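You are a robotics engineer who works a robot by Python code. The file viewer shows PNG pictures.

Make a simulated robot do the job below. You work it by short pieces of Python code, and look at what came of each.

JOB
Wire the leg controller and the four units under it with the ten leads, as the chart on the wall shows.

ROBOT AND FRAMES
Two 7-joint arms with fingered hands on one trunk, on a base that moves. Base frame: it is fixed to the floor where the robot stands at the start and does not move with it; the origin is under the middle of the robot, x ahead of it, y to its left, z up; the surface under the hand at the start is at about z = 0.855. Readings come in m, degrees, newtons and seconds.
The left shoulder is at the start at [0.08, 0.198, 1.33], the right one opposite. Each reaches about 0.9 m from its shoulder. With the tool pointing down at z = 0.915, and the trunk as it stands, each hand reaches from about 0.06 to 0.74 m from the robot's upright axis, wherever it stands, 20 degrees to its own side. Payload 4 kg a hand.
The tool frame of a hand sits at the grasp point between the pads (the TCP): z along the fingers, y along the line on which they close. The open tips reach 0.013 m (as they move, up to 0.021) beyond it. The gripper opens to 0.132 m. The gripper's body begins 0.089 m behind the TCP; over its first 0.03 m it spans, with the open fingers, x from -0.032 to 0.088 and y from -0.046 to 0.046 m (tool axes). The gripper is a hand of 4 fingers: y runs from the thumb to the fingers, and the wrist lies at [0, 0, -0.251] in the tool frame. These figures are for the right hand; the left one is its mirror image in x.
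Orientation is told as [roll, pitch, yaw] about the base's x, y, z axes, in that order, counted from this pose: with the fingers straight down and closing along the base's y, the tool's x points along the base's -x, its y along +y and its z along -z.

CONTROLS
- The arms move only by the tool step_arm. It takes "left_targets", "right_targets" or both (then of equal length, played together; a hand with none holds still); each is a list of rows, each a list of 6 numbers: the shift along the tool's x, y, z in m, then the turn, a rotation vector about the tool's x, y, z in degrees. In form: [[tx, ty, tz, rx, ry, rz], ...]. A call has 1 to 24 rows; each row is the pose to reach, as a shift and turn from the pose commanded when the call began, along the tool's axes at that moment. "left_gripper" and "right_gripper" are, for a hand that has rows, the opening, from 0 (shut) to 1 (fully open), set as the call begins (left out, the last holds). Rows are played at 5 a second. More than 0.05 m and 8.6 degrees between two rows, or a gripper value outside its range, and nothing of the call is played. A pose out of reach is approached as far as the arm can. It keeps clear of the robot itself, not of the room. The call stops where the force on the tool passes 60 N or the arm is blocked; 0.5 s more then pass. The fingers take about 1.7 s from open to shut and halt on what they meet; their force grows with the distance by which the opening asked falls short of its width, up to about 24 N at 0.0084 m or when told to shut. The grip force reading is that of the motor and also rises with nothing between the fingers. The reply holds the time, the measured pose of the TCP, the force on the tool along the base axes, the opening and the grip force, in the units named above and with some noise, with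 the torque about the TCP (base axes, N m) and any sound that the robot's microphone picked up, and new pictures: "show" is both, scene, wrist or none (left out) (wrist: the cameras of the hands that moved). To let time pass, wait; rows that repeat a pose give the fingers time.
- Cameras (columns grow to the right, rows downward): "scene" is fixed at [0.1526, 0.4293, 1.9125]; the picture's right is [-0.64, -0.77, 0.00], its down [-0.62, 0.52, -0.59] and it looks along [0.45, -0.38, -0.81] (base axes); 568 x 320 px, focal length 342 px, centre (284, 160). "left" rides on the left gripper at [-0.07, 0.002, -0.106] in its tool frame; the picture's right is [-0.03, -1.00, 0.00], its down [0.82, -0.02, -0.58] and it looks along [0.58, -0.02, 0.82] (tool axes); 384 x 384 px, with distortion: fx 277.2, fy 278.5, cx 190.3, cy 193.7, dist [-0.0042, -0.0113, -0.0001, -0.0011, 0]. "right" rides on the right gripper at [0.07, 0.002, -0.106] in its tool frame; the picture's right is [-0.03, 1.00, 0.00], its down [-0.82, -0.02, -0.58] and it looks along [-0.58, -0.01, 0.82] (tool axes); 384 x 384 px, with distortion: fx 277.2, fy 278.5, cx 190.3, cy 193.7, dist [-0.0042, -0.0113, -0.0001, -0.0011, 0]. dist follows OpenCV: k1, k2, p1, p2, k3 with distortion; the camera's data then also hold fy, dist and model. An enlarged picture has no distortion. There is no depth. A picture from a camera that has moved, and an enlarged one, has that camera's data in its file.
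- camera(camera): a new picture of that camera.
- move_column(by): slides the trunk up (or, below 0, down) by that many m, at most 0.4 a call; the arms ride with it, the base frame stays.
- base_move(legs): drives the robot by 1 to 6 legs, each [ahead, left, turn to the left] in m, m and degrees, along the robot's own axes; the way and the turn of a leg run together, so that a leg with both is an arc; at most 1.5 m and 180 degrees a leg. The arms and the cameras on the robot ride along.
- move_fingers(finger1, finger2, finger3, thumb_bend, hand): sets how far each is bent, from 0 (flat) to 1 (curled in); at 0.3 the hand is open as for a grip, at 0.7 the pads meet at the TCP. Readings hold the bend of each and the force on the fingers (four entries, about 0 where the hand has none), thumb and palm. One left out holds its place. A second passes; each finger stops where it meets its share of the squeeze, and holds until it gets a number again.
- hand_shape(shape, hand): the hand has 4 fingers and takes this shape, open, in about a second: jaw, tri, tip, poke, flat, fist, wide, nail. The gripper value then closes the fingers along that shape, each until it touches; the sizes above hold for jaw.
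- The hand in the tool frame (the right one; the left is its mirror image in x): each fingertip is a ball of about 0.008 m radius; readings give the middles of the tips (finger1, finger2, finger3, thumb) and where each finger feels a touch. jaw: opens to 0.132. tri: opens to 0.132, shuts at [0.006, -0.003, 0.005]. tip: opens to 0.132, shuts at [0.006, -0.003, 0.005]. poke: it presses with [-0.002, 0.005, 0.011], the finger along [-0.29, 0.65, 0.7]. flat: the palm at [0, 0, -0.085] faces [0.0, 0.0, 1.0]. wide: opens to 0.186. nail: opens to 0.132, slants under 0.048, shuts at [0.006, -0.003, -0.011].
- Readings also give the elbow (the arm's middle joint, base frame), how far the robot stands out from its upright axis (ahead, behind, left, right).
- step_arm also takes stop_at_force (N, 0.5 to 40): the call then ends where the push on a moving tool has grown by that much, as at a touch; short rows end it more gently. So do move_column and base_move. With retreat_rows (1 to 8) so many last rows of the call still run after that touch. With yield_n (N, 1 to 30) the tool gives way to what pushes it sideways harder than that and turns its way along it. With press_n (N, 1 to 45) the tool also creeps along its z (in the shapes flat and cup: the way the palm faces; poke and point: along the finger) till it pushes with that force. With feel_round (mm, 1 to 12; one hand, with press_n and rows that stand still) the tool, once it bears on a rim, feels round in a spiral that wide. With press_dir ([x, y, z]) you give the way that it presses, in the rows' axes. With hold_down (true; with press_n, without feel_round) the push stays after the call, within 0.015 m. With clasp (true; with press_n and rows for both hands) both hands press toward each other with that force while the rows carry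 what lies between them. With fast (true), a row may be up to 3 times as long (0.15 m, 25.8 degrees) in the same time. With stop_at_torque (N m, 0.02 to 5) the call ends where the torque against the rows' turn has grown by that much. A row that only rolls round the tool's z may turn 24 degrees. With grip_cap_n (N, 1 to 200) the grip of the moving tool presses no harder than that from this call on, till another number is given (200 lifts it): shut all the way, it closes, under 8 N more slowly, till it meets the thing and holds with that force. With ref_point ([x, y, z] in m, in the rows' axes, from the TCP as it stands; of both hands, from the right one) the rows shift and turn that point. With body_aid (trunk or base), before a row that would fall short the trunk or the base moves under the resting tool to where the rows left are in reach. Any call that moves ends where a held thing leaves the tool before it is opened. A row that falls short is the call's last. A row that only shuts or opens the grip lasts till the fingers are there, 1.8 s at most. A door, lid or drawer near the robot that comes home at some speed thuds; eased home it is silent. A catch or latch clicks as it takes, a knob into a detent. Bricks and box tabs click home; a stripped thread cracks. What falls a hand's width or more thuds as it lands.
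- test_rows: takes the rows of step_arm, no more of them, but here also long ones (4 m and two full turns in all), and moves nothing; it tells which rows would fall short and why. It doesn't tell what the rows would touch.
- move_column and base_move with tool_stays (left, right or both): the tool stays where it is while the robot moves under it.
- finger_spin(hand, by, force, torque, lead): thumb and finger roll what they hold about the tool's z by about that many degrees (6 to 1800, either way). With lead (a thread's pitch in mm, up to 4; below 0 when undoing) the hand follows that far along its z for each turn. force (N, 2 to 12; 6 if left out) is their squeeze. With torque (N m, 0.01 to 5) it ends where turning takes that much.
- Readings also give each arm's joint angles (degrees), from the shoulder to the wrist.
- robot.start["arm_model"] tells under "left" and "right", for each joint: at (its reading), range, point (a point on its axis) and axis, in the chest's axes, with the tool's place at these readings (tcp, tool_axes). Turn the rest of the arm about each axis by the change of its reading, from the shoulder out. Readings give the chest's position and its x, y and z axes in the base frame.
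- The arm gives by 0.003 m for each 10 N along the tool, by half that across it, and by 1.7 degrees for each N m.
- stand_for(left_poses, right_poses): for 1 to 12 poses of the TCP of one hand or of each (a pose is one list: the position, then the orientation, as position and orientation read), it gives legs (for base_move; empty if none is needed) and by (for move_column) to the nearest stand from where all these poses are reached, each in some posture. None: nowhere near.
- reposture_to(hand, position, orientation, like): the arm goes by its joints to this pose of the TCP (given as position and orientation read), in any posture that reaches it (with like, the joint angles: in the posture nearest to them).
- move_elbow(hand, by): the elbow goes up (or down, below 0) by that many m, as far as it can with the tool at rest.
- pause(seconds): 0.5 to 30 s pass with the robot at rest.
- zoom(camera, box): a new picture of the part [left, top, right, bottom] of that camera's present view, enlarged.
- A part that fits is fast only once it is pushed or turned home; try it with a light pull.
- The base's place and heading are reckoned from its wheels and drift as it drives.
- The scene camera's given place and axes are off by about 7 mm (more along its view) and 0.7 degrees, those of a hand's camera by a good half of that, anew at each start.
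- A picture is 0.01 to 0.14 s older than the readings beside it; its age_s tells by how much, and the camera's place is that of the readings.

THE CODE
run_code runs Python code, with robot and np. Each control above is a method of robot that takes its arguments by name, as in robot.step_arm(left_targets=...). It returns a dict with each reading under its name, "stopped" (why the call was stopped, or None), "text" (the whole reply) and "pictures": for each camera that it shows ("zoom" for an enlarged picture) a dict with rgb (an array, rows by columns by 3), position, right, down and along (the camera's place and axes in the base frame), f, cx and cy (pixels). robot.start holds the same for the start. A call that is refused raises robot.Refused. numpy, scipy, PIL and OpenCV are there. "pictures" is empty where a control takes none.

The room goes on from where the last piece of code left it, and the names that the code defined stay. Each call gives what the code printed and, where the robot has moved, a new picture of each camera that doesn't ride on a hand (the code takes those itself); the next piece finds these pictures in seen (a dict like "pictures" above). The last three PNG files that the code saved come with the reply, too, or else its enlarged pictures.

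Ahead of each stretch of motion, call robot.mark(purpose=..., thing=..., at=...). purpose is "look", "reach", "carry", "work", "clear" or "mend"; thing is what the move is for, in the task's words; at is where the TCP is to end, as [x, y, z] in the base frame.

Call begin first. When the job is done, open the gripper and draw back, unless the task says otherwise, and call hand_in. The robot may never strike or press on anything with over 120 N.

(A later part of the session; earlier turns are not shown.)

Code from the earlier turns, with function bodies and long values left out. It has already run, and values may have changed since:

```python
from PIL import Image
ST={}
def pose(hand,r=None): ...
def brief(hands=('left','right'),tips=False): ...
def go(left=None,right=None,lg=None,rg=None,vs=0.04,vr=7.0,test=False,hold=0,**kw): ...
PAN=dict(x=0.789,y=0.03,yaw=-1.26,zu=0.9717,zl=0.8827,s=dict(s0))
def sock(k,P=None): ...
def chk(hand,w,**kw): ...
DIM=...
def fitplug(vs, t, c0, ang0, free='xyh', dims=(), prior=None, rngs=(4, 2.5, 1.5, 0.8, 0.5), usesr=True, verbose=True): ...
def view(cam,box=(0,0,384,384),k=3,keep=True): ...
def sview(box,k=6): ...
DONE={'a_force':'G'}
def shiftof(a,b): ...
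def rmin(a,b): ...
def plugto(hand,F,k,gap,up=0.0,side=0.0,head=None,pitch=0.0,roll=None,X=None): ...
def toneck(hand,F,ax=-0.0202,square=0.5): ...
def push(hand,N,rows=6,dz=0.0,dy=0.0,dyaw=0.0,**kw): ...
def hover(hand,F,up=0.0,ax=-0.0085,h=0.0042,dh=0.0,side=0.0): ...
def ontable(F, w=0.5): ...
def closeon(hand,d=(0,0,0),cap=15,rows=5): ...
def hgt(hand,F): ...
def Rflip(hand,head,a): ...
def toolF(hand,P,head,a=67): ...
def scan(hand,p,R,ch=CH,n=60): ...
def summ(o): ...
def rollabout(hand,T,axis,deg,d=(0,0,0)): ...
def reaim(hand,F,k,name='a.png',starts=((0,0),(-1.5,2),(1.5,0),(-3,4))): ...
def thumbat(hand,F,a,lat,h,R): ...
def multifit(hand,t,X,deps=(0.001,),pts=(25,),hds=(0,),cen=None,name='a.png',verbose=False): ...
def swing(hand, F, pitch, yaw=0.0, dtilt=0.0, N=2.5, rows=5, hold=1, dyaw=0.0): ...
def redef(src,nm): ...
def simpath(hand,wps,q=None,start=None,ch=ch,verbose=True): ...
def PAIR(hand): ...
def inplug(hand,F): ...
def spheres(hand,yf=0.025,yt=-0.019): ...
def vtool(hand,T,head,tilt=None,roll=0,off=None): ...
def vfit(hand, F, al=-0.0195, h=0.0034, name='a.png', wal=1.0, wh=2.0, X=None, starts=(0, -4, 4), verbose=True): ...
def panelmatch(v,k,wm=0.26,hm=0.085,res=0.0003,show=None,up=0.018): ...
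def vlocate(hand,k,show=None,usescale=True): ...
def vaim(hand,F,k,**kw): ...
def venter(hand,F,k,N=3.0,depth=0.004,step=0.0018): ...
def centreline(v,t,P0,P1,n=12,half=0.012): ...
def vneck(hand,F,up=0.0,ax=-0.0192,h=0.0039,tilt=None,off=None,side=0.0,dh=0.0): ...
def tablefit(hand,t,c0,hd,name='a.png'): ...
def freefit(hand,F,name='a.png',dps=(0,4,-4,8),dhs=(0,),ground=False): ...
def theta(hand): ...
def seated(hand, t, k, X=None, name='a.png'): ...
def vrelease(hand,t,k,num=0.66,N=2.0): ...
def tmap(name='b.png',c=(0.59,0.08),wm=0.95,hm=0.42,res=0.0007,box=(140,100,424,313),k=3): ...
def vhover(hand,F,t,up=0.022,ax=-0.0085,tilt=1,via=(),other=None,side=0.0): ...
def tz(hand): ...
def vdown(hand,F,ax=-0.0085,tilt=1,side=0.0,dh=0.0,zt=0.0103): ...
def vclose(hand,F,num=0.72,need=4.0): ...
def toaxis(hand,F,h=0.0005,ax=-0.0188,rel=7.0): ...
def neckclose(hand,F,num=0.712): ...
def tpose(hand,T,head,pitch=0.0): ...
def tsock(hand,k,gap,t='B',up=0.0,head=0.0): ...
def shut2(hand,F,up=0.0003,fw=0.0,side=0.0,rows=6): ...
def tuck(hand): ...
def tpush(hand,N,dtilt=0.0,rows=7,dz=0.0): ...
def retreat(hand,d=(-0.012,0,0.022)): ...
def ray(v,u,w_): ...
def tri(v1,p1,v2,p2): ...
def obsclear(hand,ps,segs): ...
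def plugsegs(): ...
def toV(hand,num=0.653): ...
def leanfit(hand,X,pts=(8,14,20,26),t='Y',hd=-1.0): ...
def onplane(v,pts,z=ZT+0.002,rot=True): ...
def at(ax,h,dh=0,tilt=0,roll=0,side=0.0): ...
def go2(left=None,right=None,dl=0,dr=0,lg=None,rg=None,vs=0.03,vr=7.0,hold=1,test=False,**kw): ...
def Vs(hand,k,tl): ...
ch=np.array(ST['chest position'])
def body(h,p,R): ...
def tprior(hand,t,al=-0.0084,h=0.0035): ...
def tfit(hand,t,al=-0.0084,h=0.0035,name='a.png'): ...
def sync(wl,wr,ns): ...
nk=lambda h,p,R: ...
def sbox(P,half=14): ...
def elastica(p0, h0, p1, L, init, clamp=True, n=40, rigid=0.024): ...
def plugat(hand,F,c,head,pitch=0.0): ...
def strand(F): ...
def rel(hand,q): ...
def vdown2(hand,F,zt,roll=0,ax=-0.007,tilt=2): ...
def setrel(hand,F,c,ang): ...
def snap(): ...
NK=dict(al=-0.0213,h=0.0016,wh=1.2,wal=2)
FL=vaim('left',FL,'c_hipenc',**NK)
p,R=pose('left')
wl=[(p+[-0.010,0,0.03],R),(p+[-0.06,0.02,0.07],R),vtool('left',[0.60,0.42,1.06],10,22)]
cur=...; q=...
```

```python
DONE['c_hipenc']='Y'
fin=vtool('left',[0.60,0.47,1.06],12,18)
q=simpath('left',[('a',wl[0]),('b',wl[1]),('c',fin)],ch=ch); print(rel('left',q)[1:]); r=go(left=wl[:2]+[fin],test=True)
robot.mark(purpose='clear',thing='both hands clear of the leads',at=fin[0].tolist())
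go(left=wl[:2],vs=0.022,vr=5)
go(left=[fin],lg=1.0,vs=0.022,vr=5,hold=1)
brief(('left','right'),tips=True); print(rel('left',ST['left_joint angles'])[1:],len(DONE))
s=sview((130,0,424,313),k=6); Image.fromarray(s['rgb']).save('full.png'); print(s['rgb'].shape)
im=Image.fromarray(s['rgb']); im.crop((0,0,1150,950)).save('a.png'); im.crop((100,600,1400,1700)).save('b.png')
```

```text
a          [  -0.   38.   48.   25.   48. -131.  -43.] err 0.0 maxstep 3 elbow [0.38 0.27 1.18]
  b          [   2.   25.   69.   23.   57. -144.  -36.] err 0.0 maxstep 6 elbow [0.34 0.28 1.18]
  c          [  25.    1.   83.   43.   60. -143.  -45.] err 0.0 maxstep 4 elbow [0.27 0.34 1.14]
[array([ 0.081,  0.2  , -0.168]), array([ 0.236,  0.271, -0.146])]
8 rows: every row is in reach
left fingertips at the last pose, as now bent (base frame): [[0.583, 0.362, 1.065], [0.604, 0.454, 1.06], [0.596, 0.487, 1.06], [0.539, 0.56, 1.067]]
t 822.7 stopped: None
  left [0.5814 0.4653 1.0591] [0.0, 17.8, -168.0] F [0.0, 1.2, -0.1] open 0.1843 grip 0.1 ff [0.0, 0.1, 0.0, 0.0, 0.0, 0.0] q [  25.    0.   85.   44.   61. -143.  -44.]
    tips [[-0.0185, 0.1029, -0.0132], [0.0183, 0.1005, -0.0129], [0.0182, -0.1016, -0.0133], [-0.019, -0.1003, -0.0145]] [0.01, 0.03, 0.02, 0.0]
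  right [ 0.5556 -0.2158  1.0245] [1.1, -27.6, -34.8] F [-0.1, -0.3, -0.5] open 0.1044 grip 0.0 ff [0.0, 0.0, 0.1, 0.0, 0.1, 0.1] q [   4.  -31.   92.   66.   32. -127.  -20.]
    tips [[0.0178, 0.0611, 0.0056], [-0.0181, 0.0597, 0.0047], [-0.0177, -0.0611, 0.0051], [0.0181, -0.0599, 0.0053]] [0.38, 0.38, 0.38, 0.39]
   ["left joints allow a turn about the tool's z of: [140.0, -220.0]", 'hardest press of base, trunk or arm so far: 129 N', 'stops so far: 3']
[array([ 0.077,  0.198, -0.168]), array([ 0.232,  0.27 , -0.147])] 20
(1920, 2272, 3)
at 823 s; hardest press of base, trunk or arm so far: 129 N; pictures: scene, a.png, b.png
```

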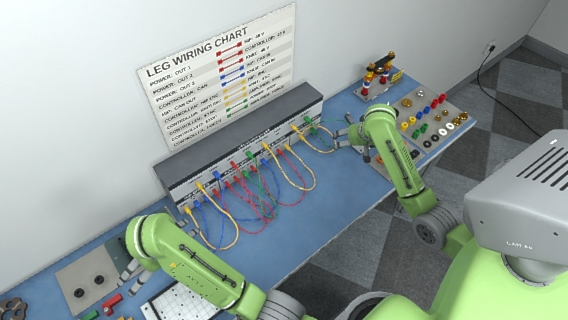

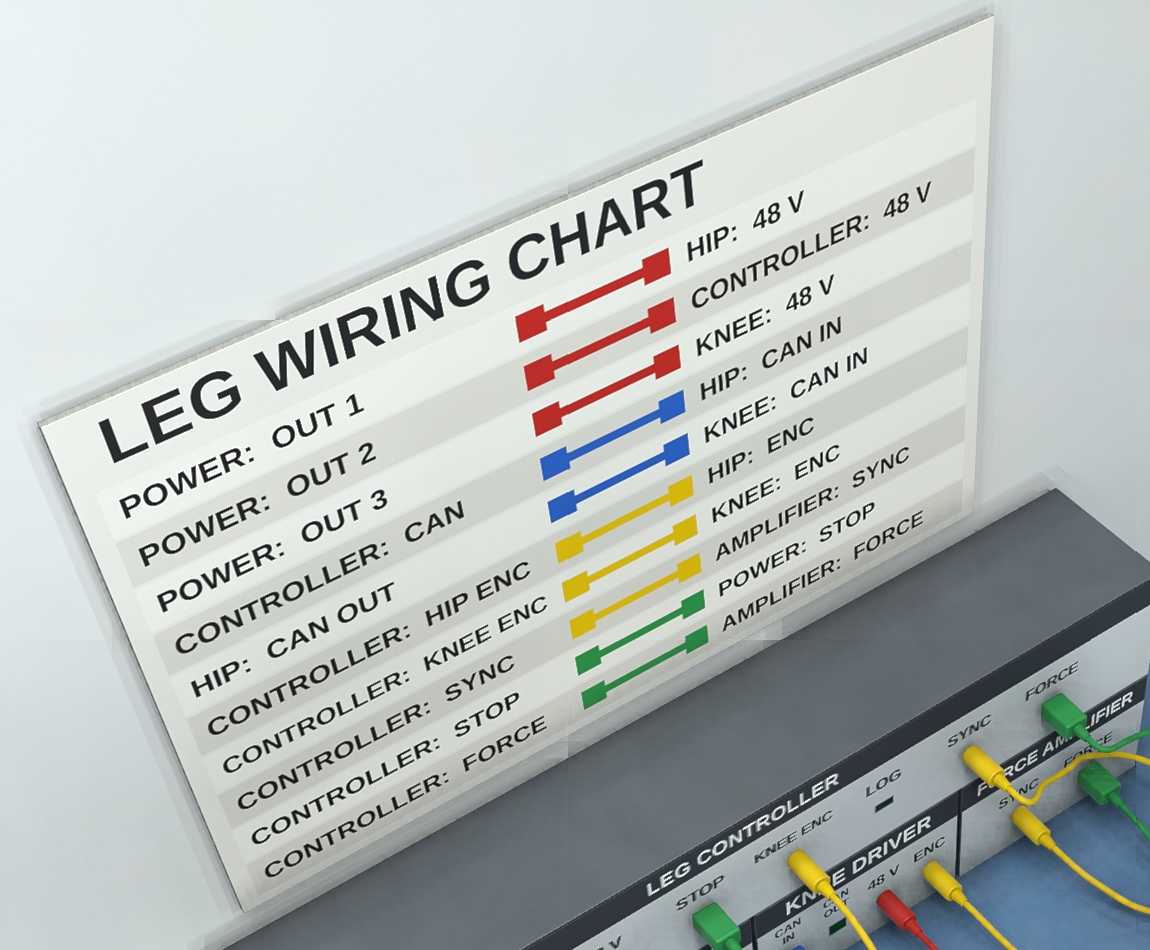

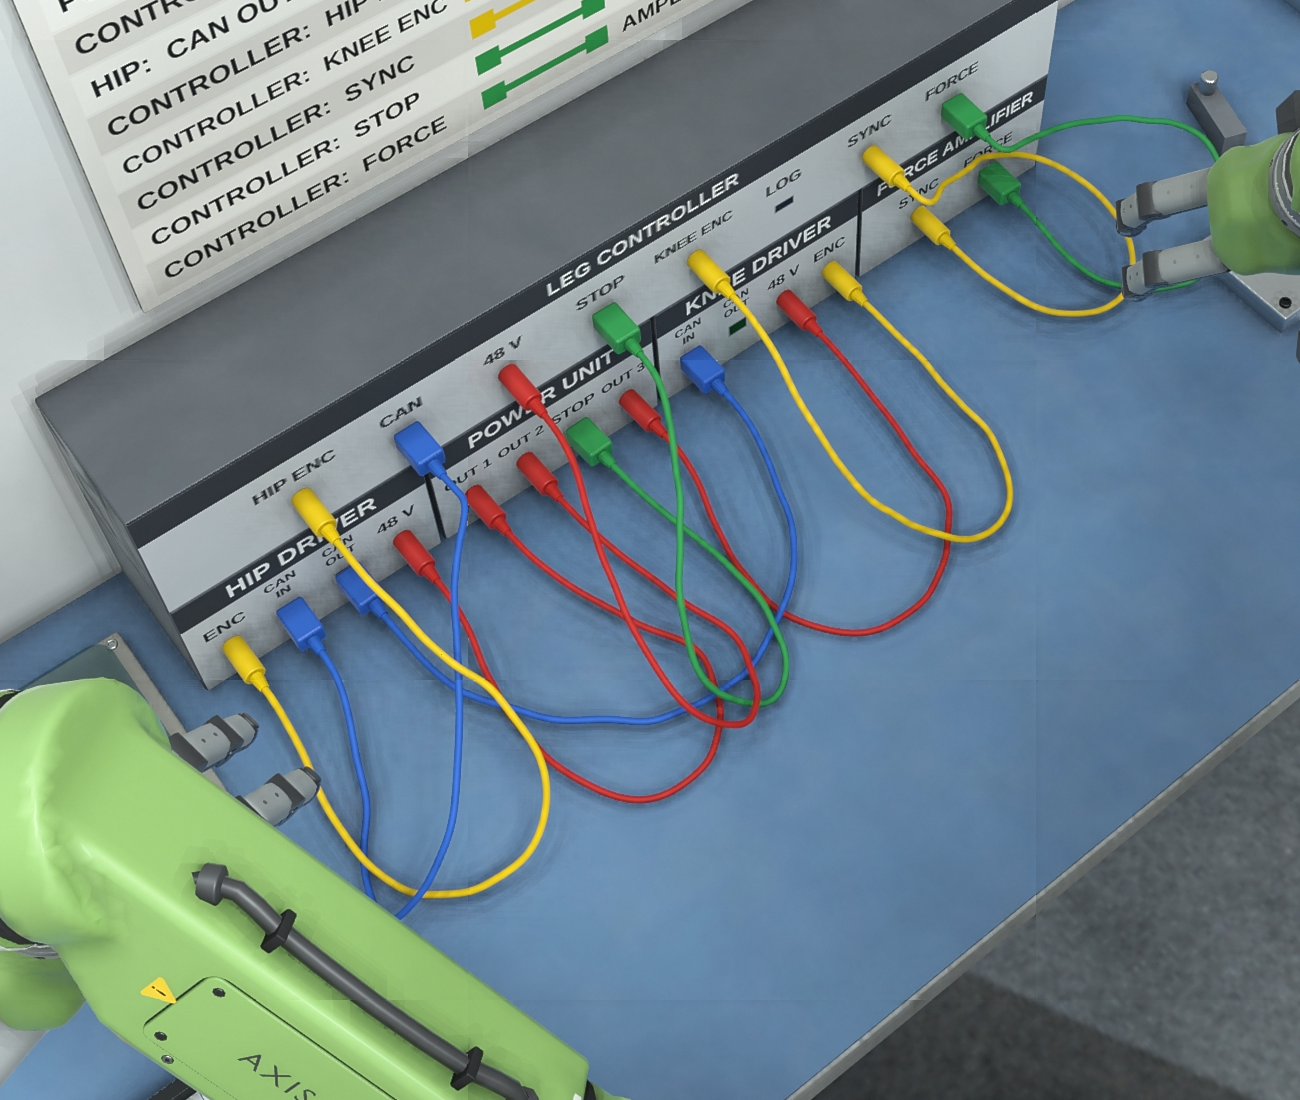

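```python
for k,t in DONE.items():
    X=sock(k); c0=X+[-DIM[t]['L']/2,0,0]
    try:
        Fa=fitplug([s],t,c0,[PAN['yaw'],0,0],free='xy',rngs=(5,3,2,1.2,1.0),verbose=False)
        print('%-10s %s front face off the panel %.1f mm, side %.1f'%(k,t,-(Fa['c']-c0)[0]*1000,(Fa['c']-c0)[1]*1000),Fa['n'],'px %.2f'%Fa['rms'])
    except Exception as e_: print(k,'no fit',e_)
now=robot.camera(camera='scene')['pictures']['scene']['rgb']; st=robot.start['pictures']['scene']['rgb']
Image.fromarray(np.vstack([st,now])).resize((1420,1600),Image.LANCZOS).save('a.png')
vr_=view('right',(0,0,384,384),k=3,keep=False); Image.fromarray(vr_['rgb']).save('b.png')
vl_=view('left',(0,0,384,384),k=3,keep=False); Image.fromarray(vl_['rgb']).rotate(180).save('c.png')
```

```text
a_force    G front face off the panel 0.6 mm, side 1.1 [159] px 0.30
c_force    G front face off the panel 0.3 mm, side 0.6 [158] px 0.22
c_sync     Y front face off the panel 0.2 mm, side -0.0 [158] px 0.11
a_sync     Y front face off the panel -0.2 mm, side 0.4 [151] px 0.13
h_48       R front face off the panel -0.0 mm, side -0.2 [157] px 0.17
p_1        R front face off the panel -0.4 mm, side -0.5 [148] px 0.18
k_48       R front face off the panel -0.3 mm, side 0.3 [158] px 0.12
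p_3        R front face off the panel 0.3 mm, side -0.7 [158] px 0.33
h_canout   B front face off the panel 1.0 mm, side -1.1 [90] px 0.23
k_canin    B front face off the panel 0.0 mm, side 0.3 [159] px 0.17
k_enc      Y front face off the panel -0.6 mm, side 0.0 [158] px 0.09
c_kneeenc  Y front face off the panel -0.4 mm, side 0.3 [157] px 0.23
p_stop     G front face off the panel -0.1 mm, side -0.7 [158] px 0.33
p_2        R front face off the panel -0.7 mm, side -0.3 [157] px 0.11
c_stop     G front face off the panel -0.1 mm, side 0.1 [158] px 0.22
h_canin    B front face off the panel 0.0 mm, side 0.4 [156] px 0.45
c_can      B front face off the panel 0.3 mm, side 0.1 [139] px 0.38
c_48       R front face off the panel -0.2 mm, side 0.2 [156] px 0.27
h_enc      Y front face off the panel -0.6 mm, side 0.1 [157] px 0.13
c_hipenc   Y front face off the panel -0.6 mm, side 0.2 [156] px 0.18
at 823 s; hardest press of base, trunk or arm so far: 129 N; pictures: a.png, b.png, c.png
```

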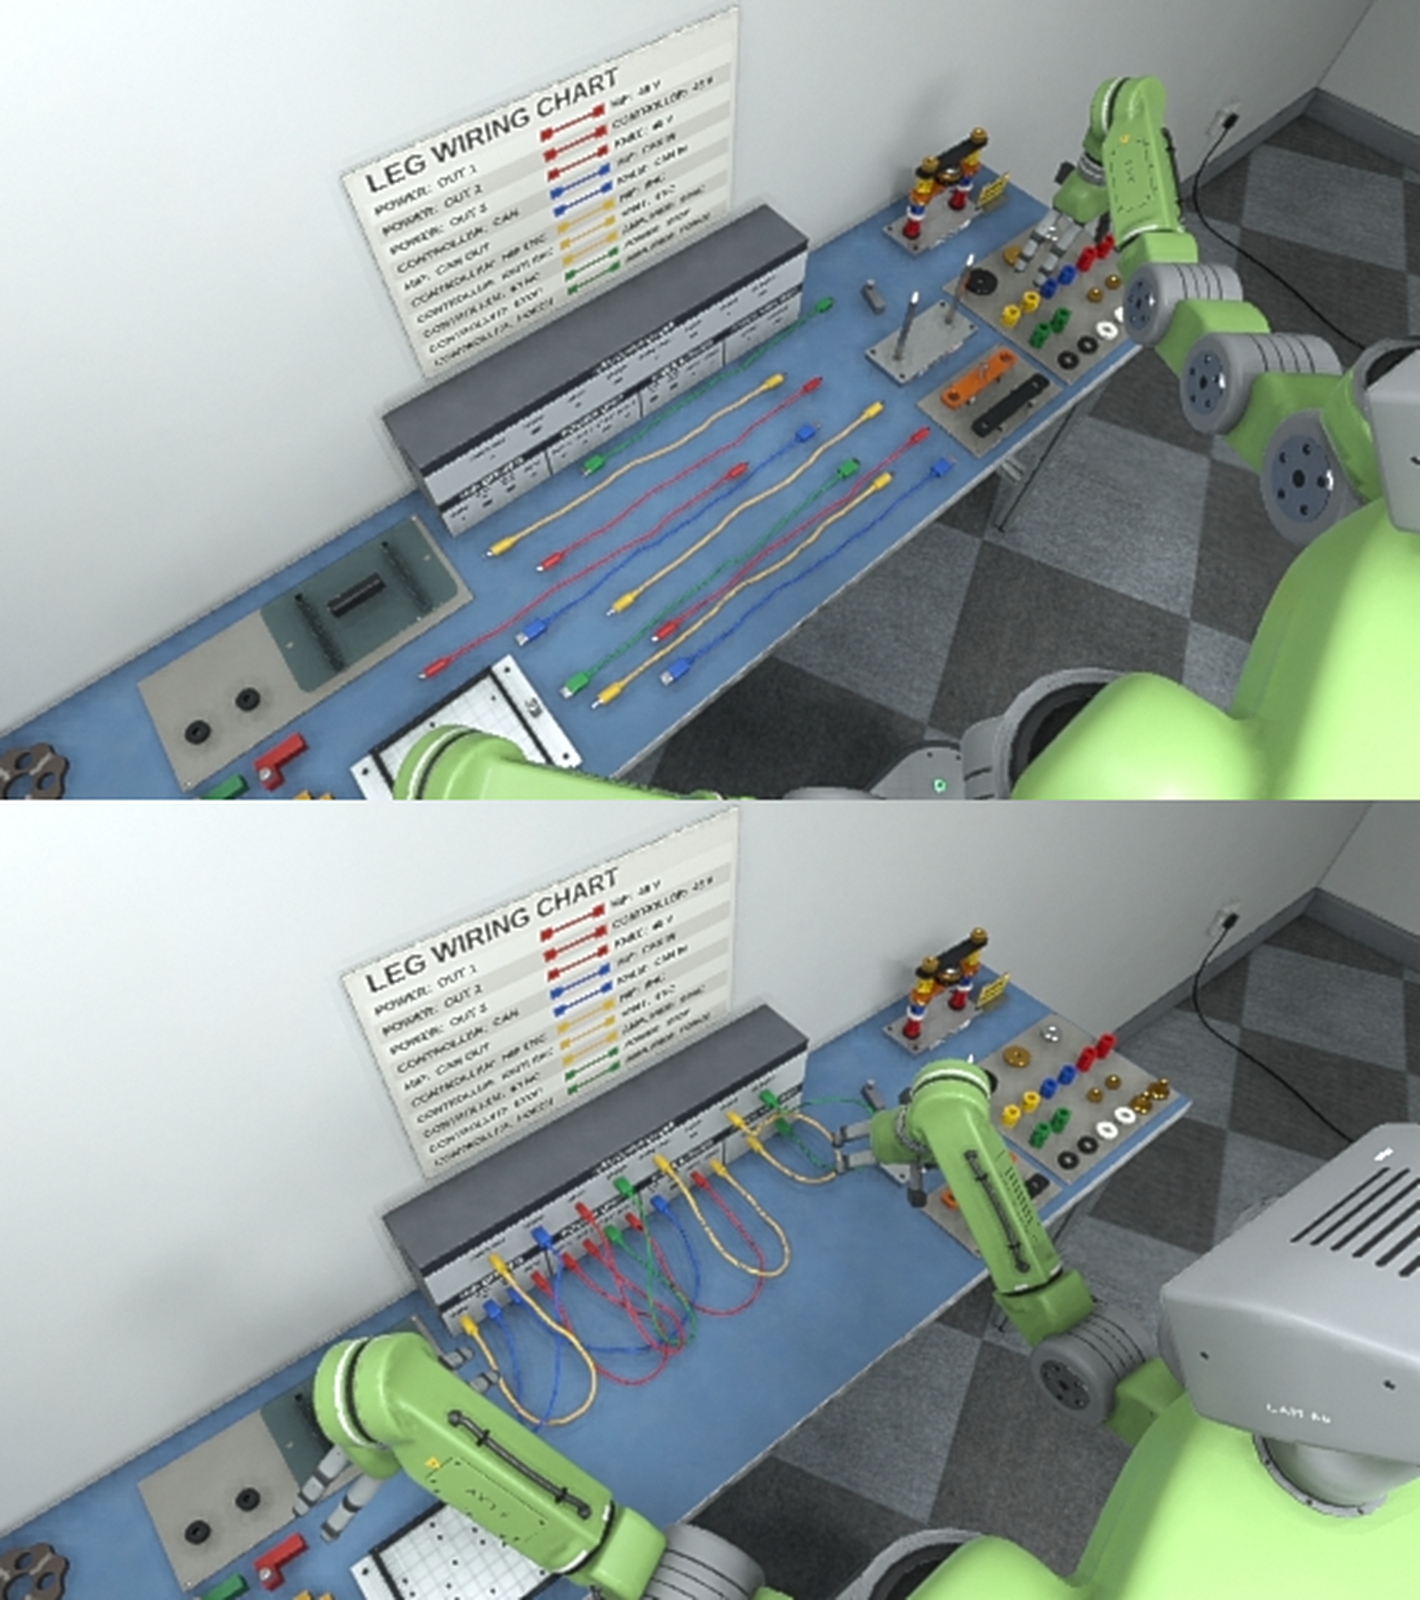

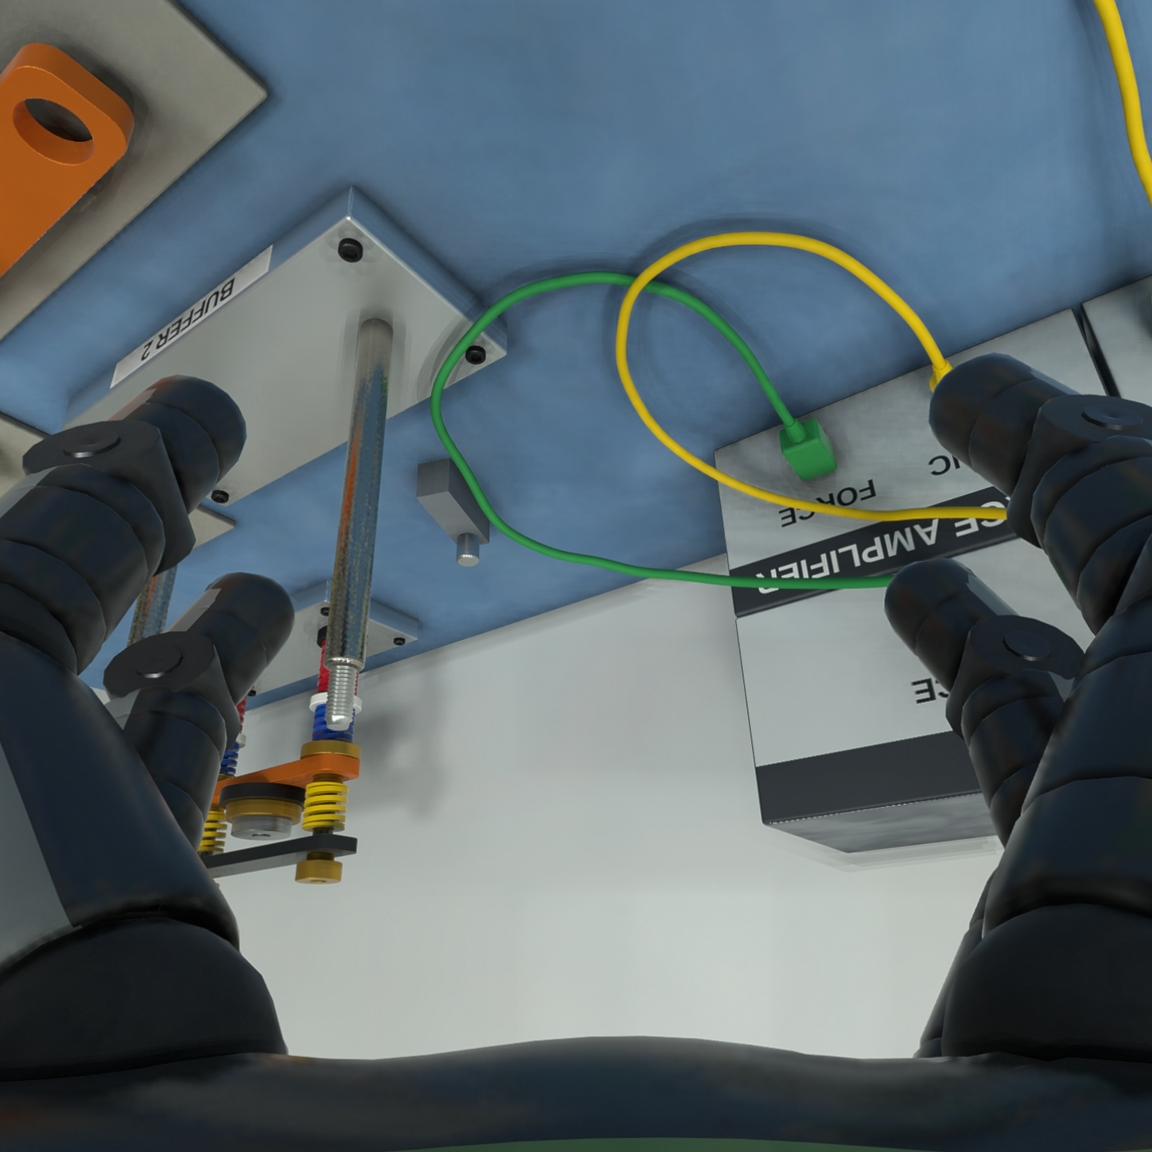

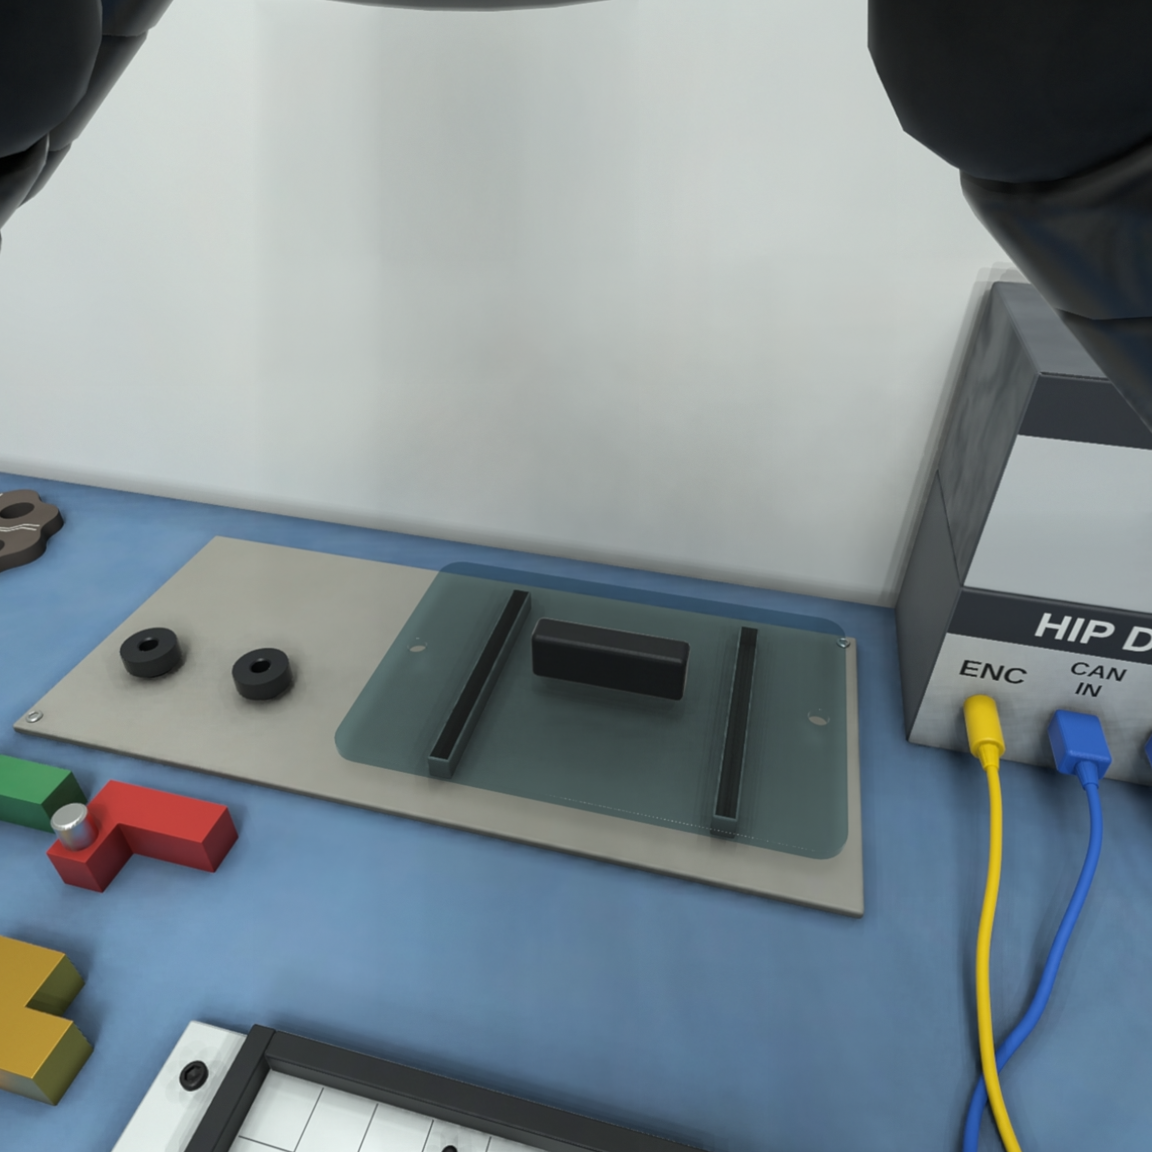

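Request:
hand_in()

```text
Handed in.
```

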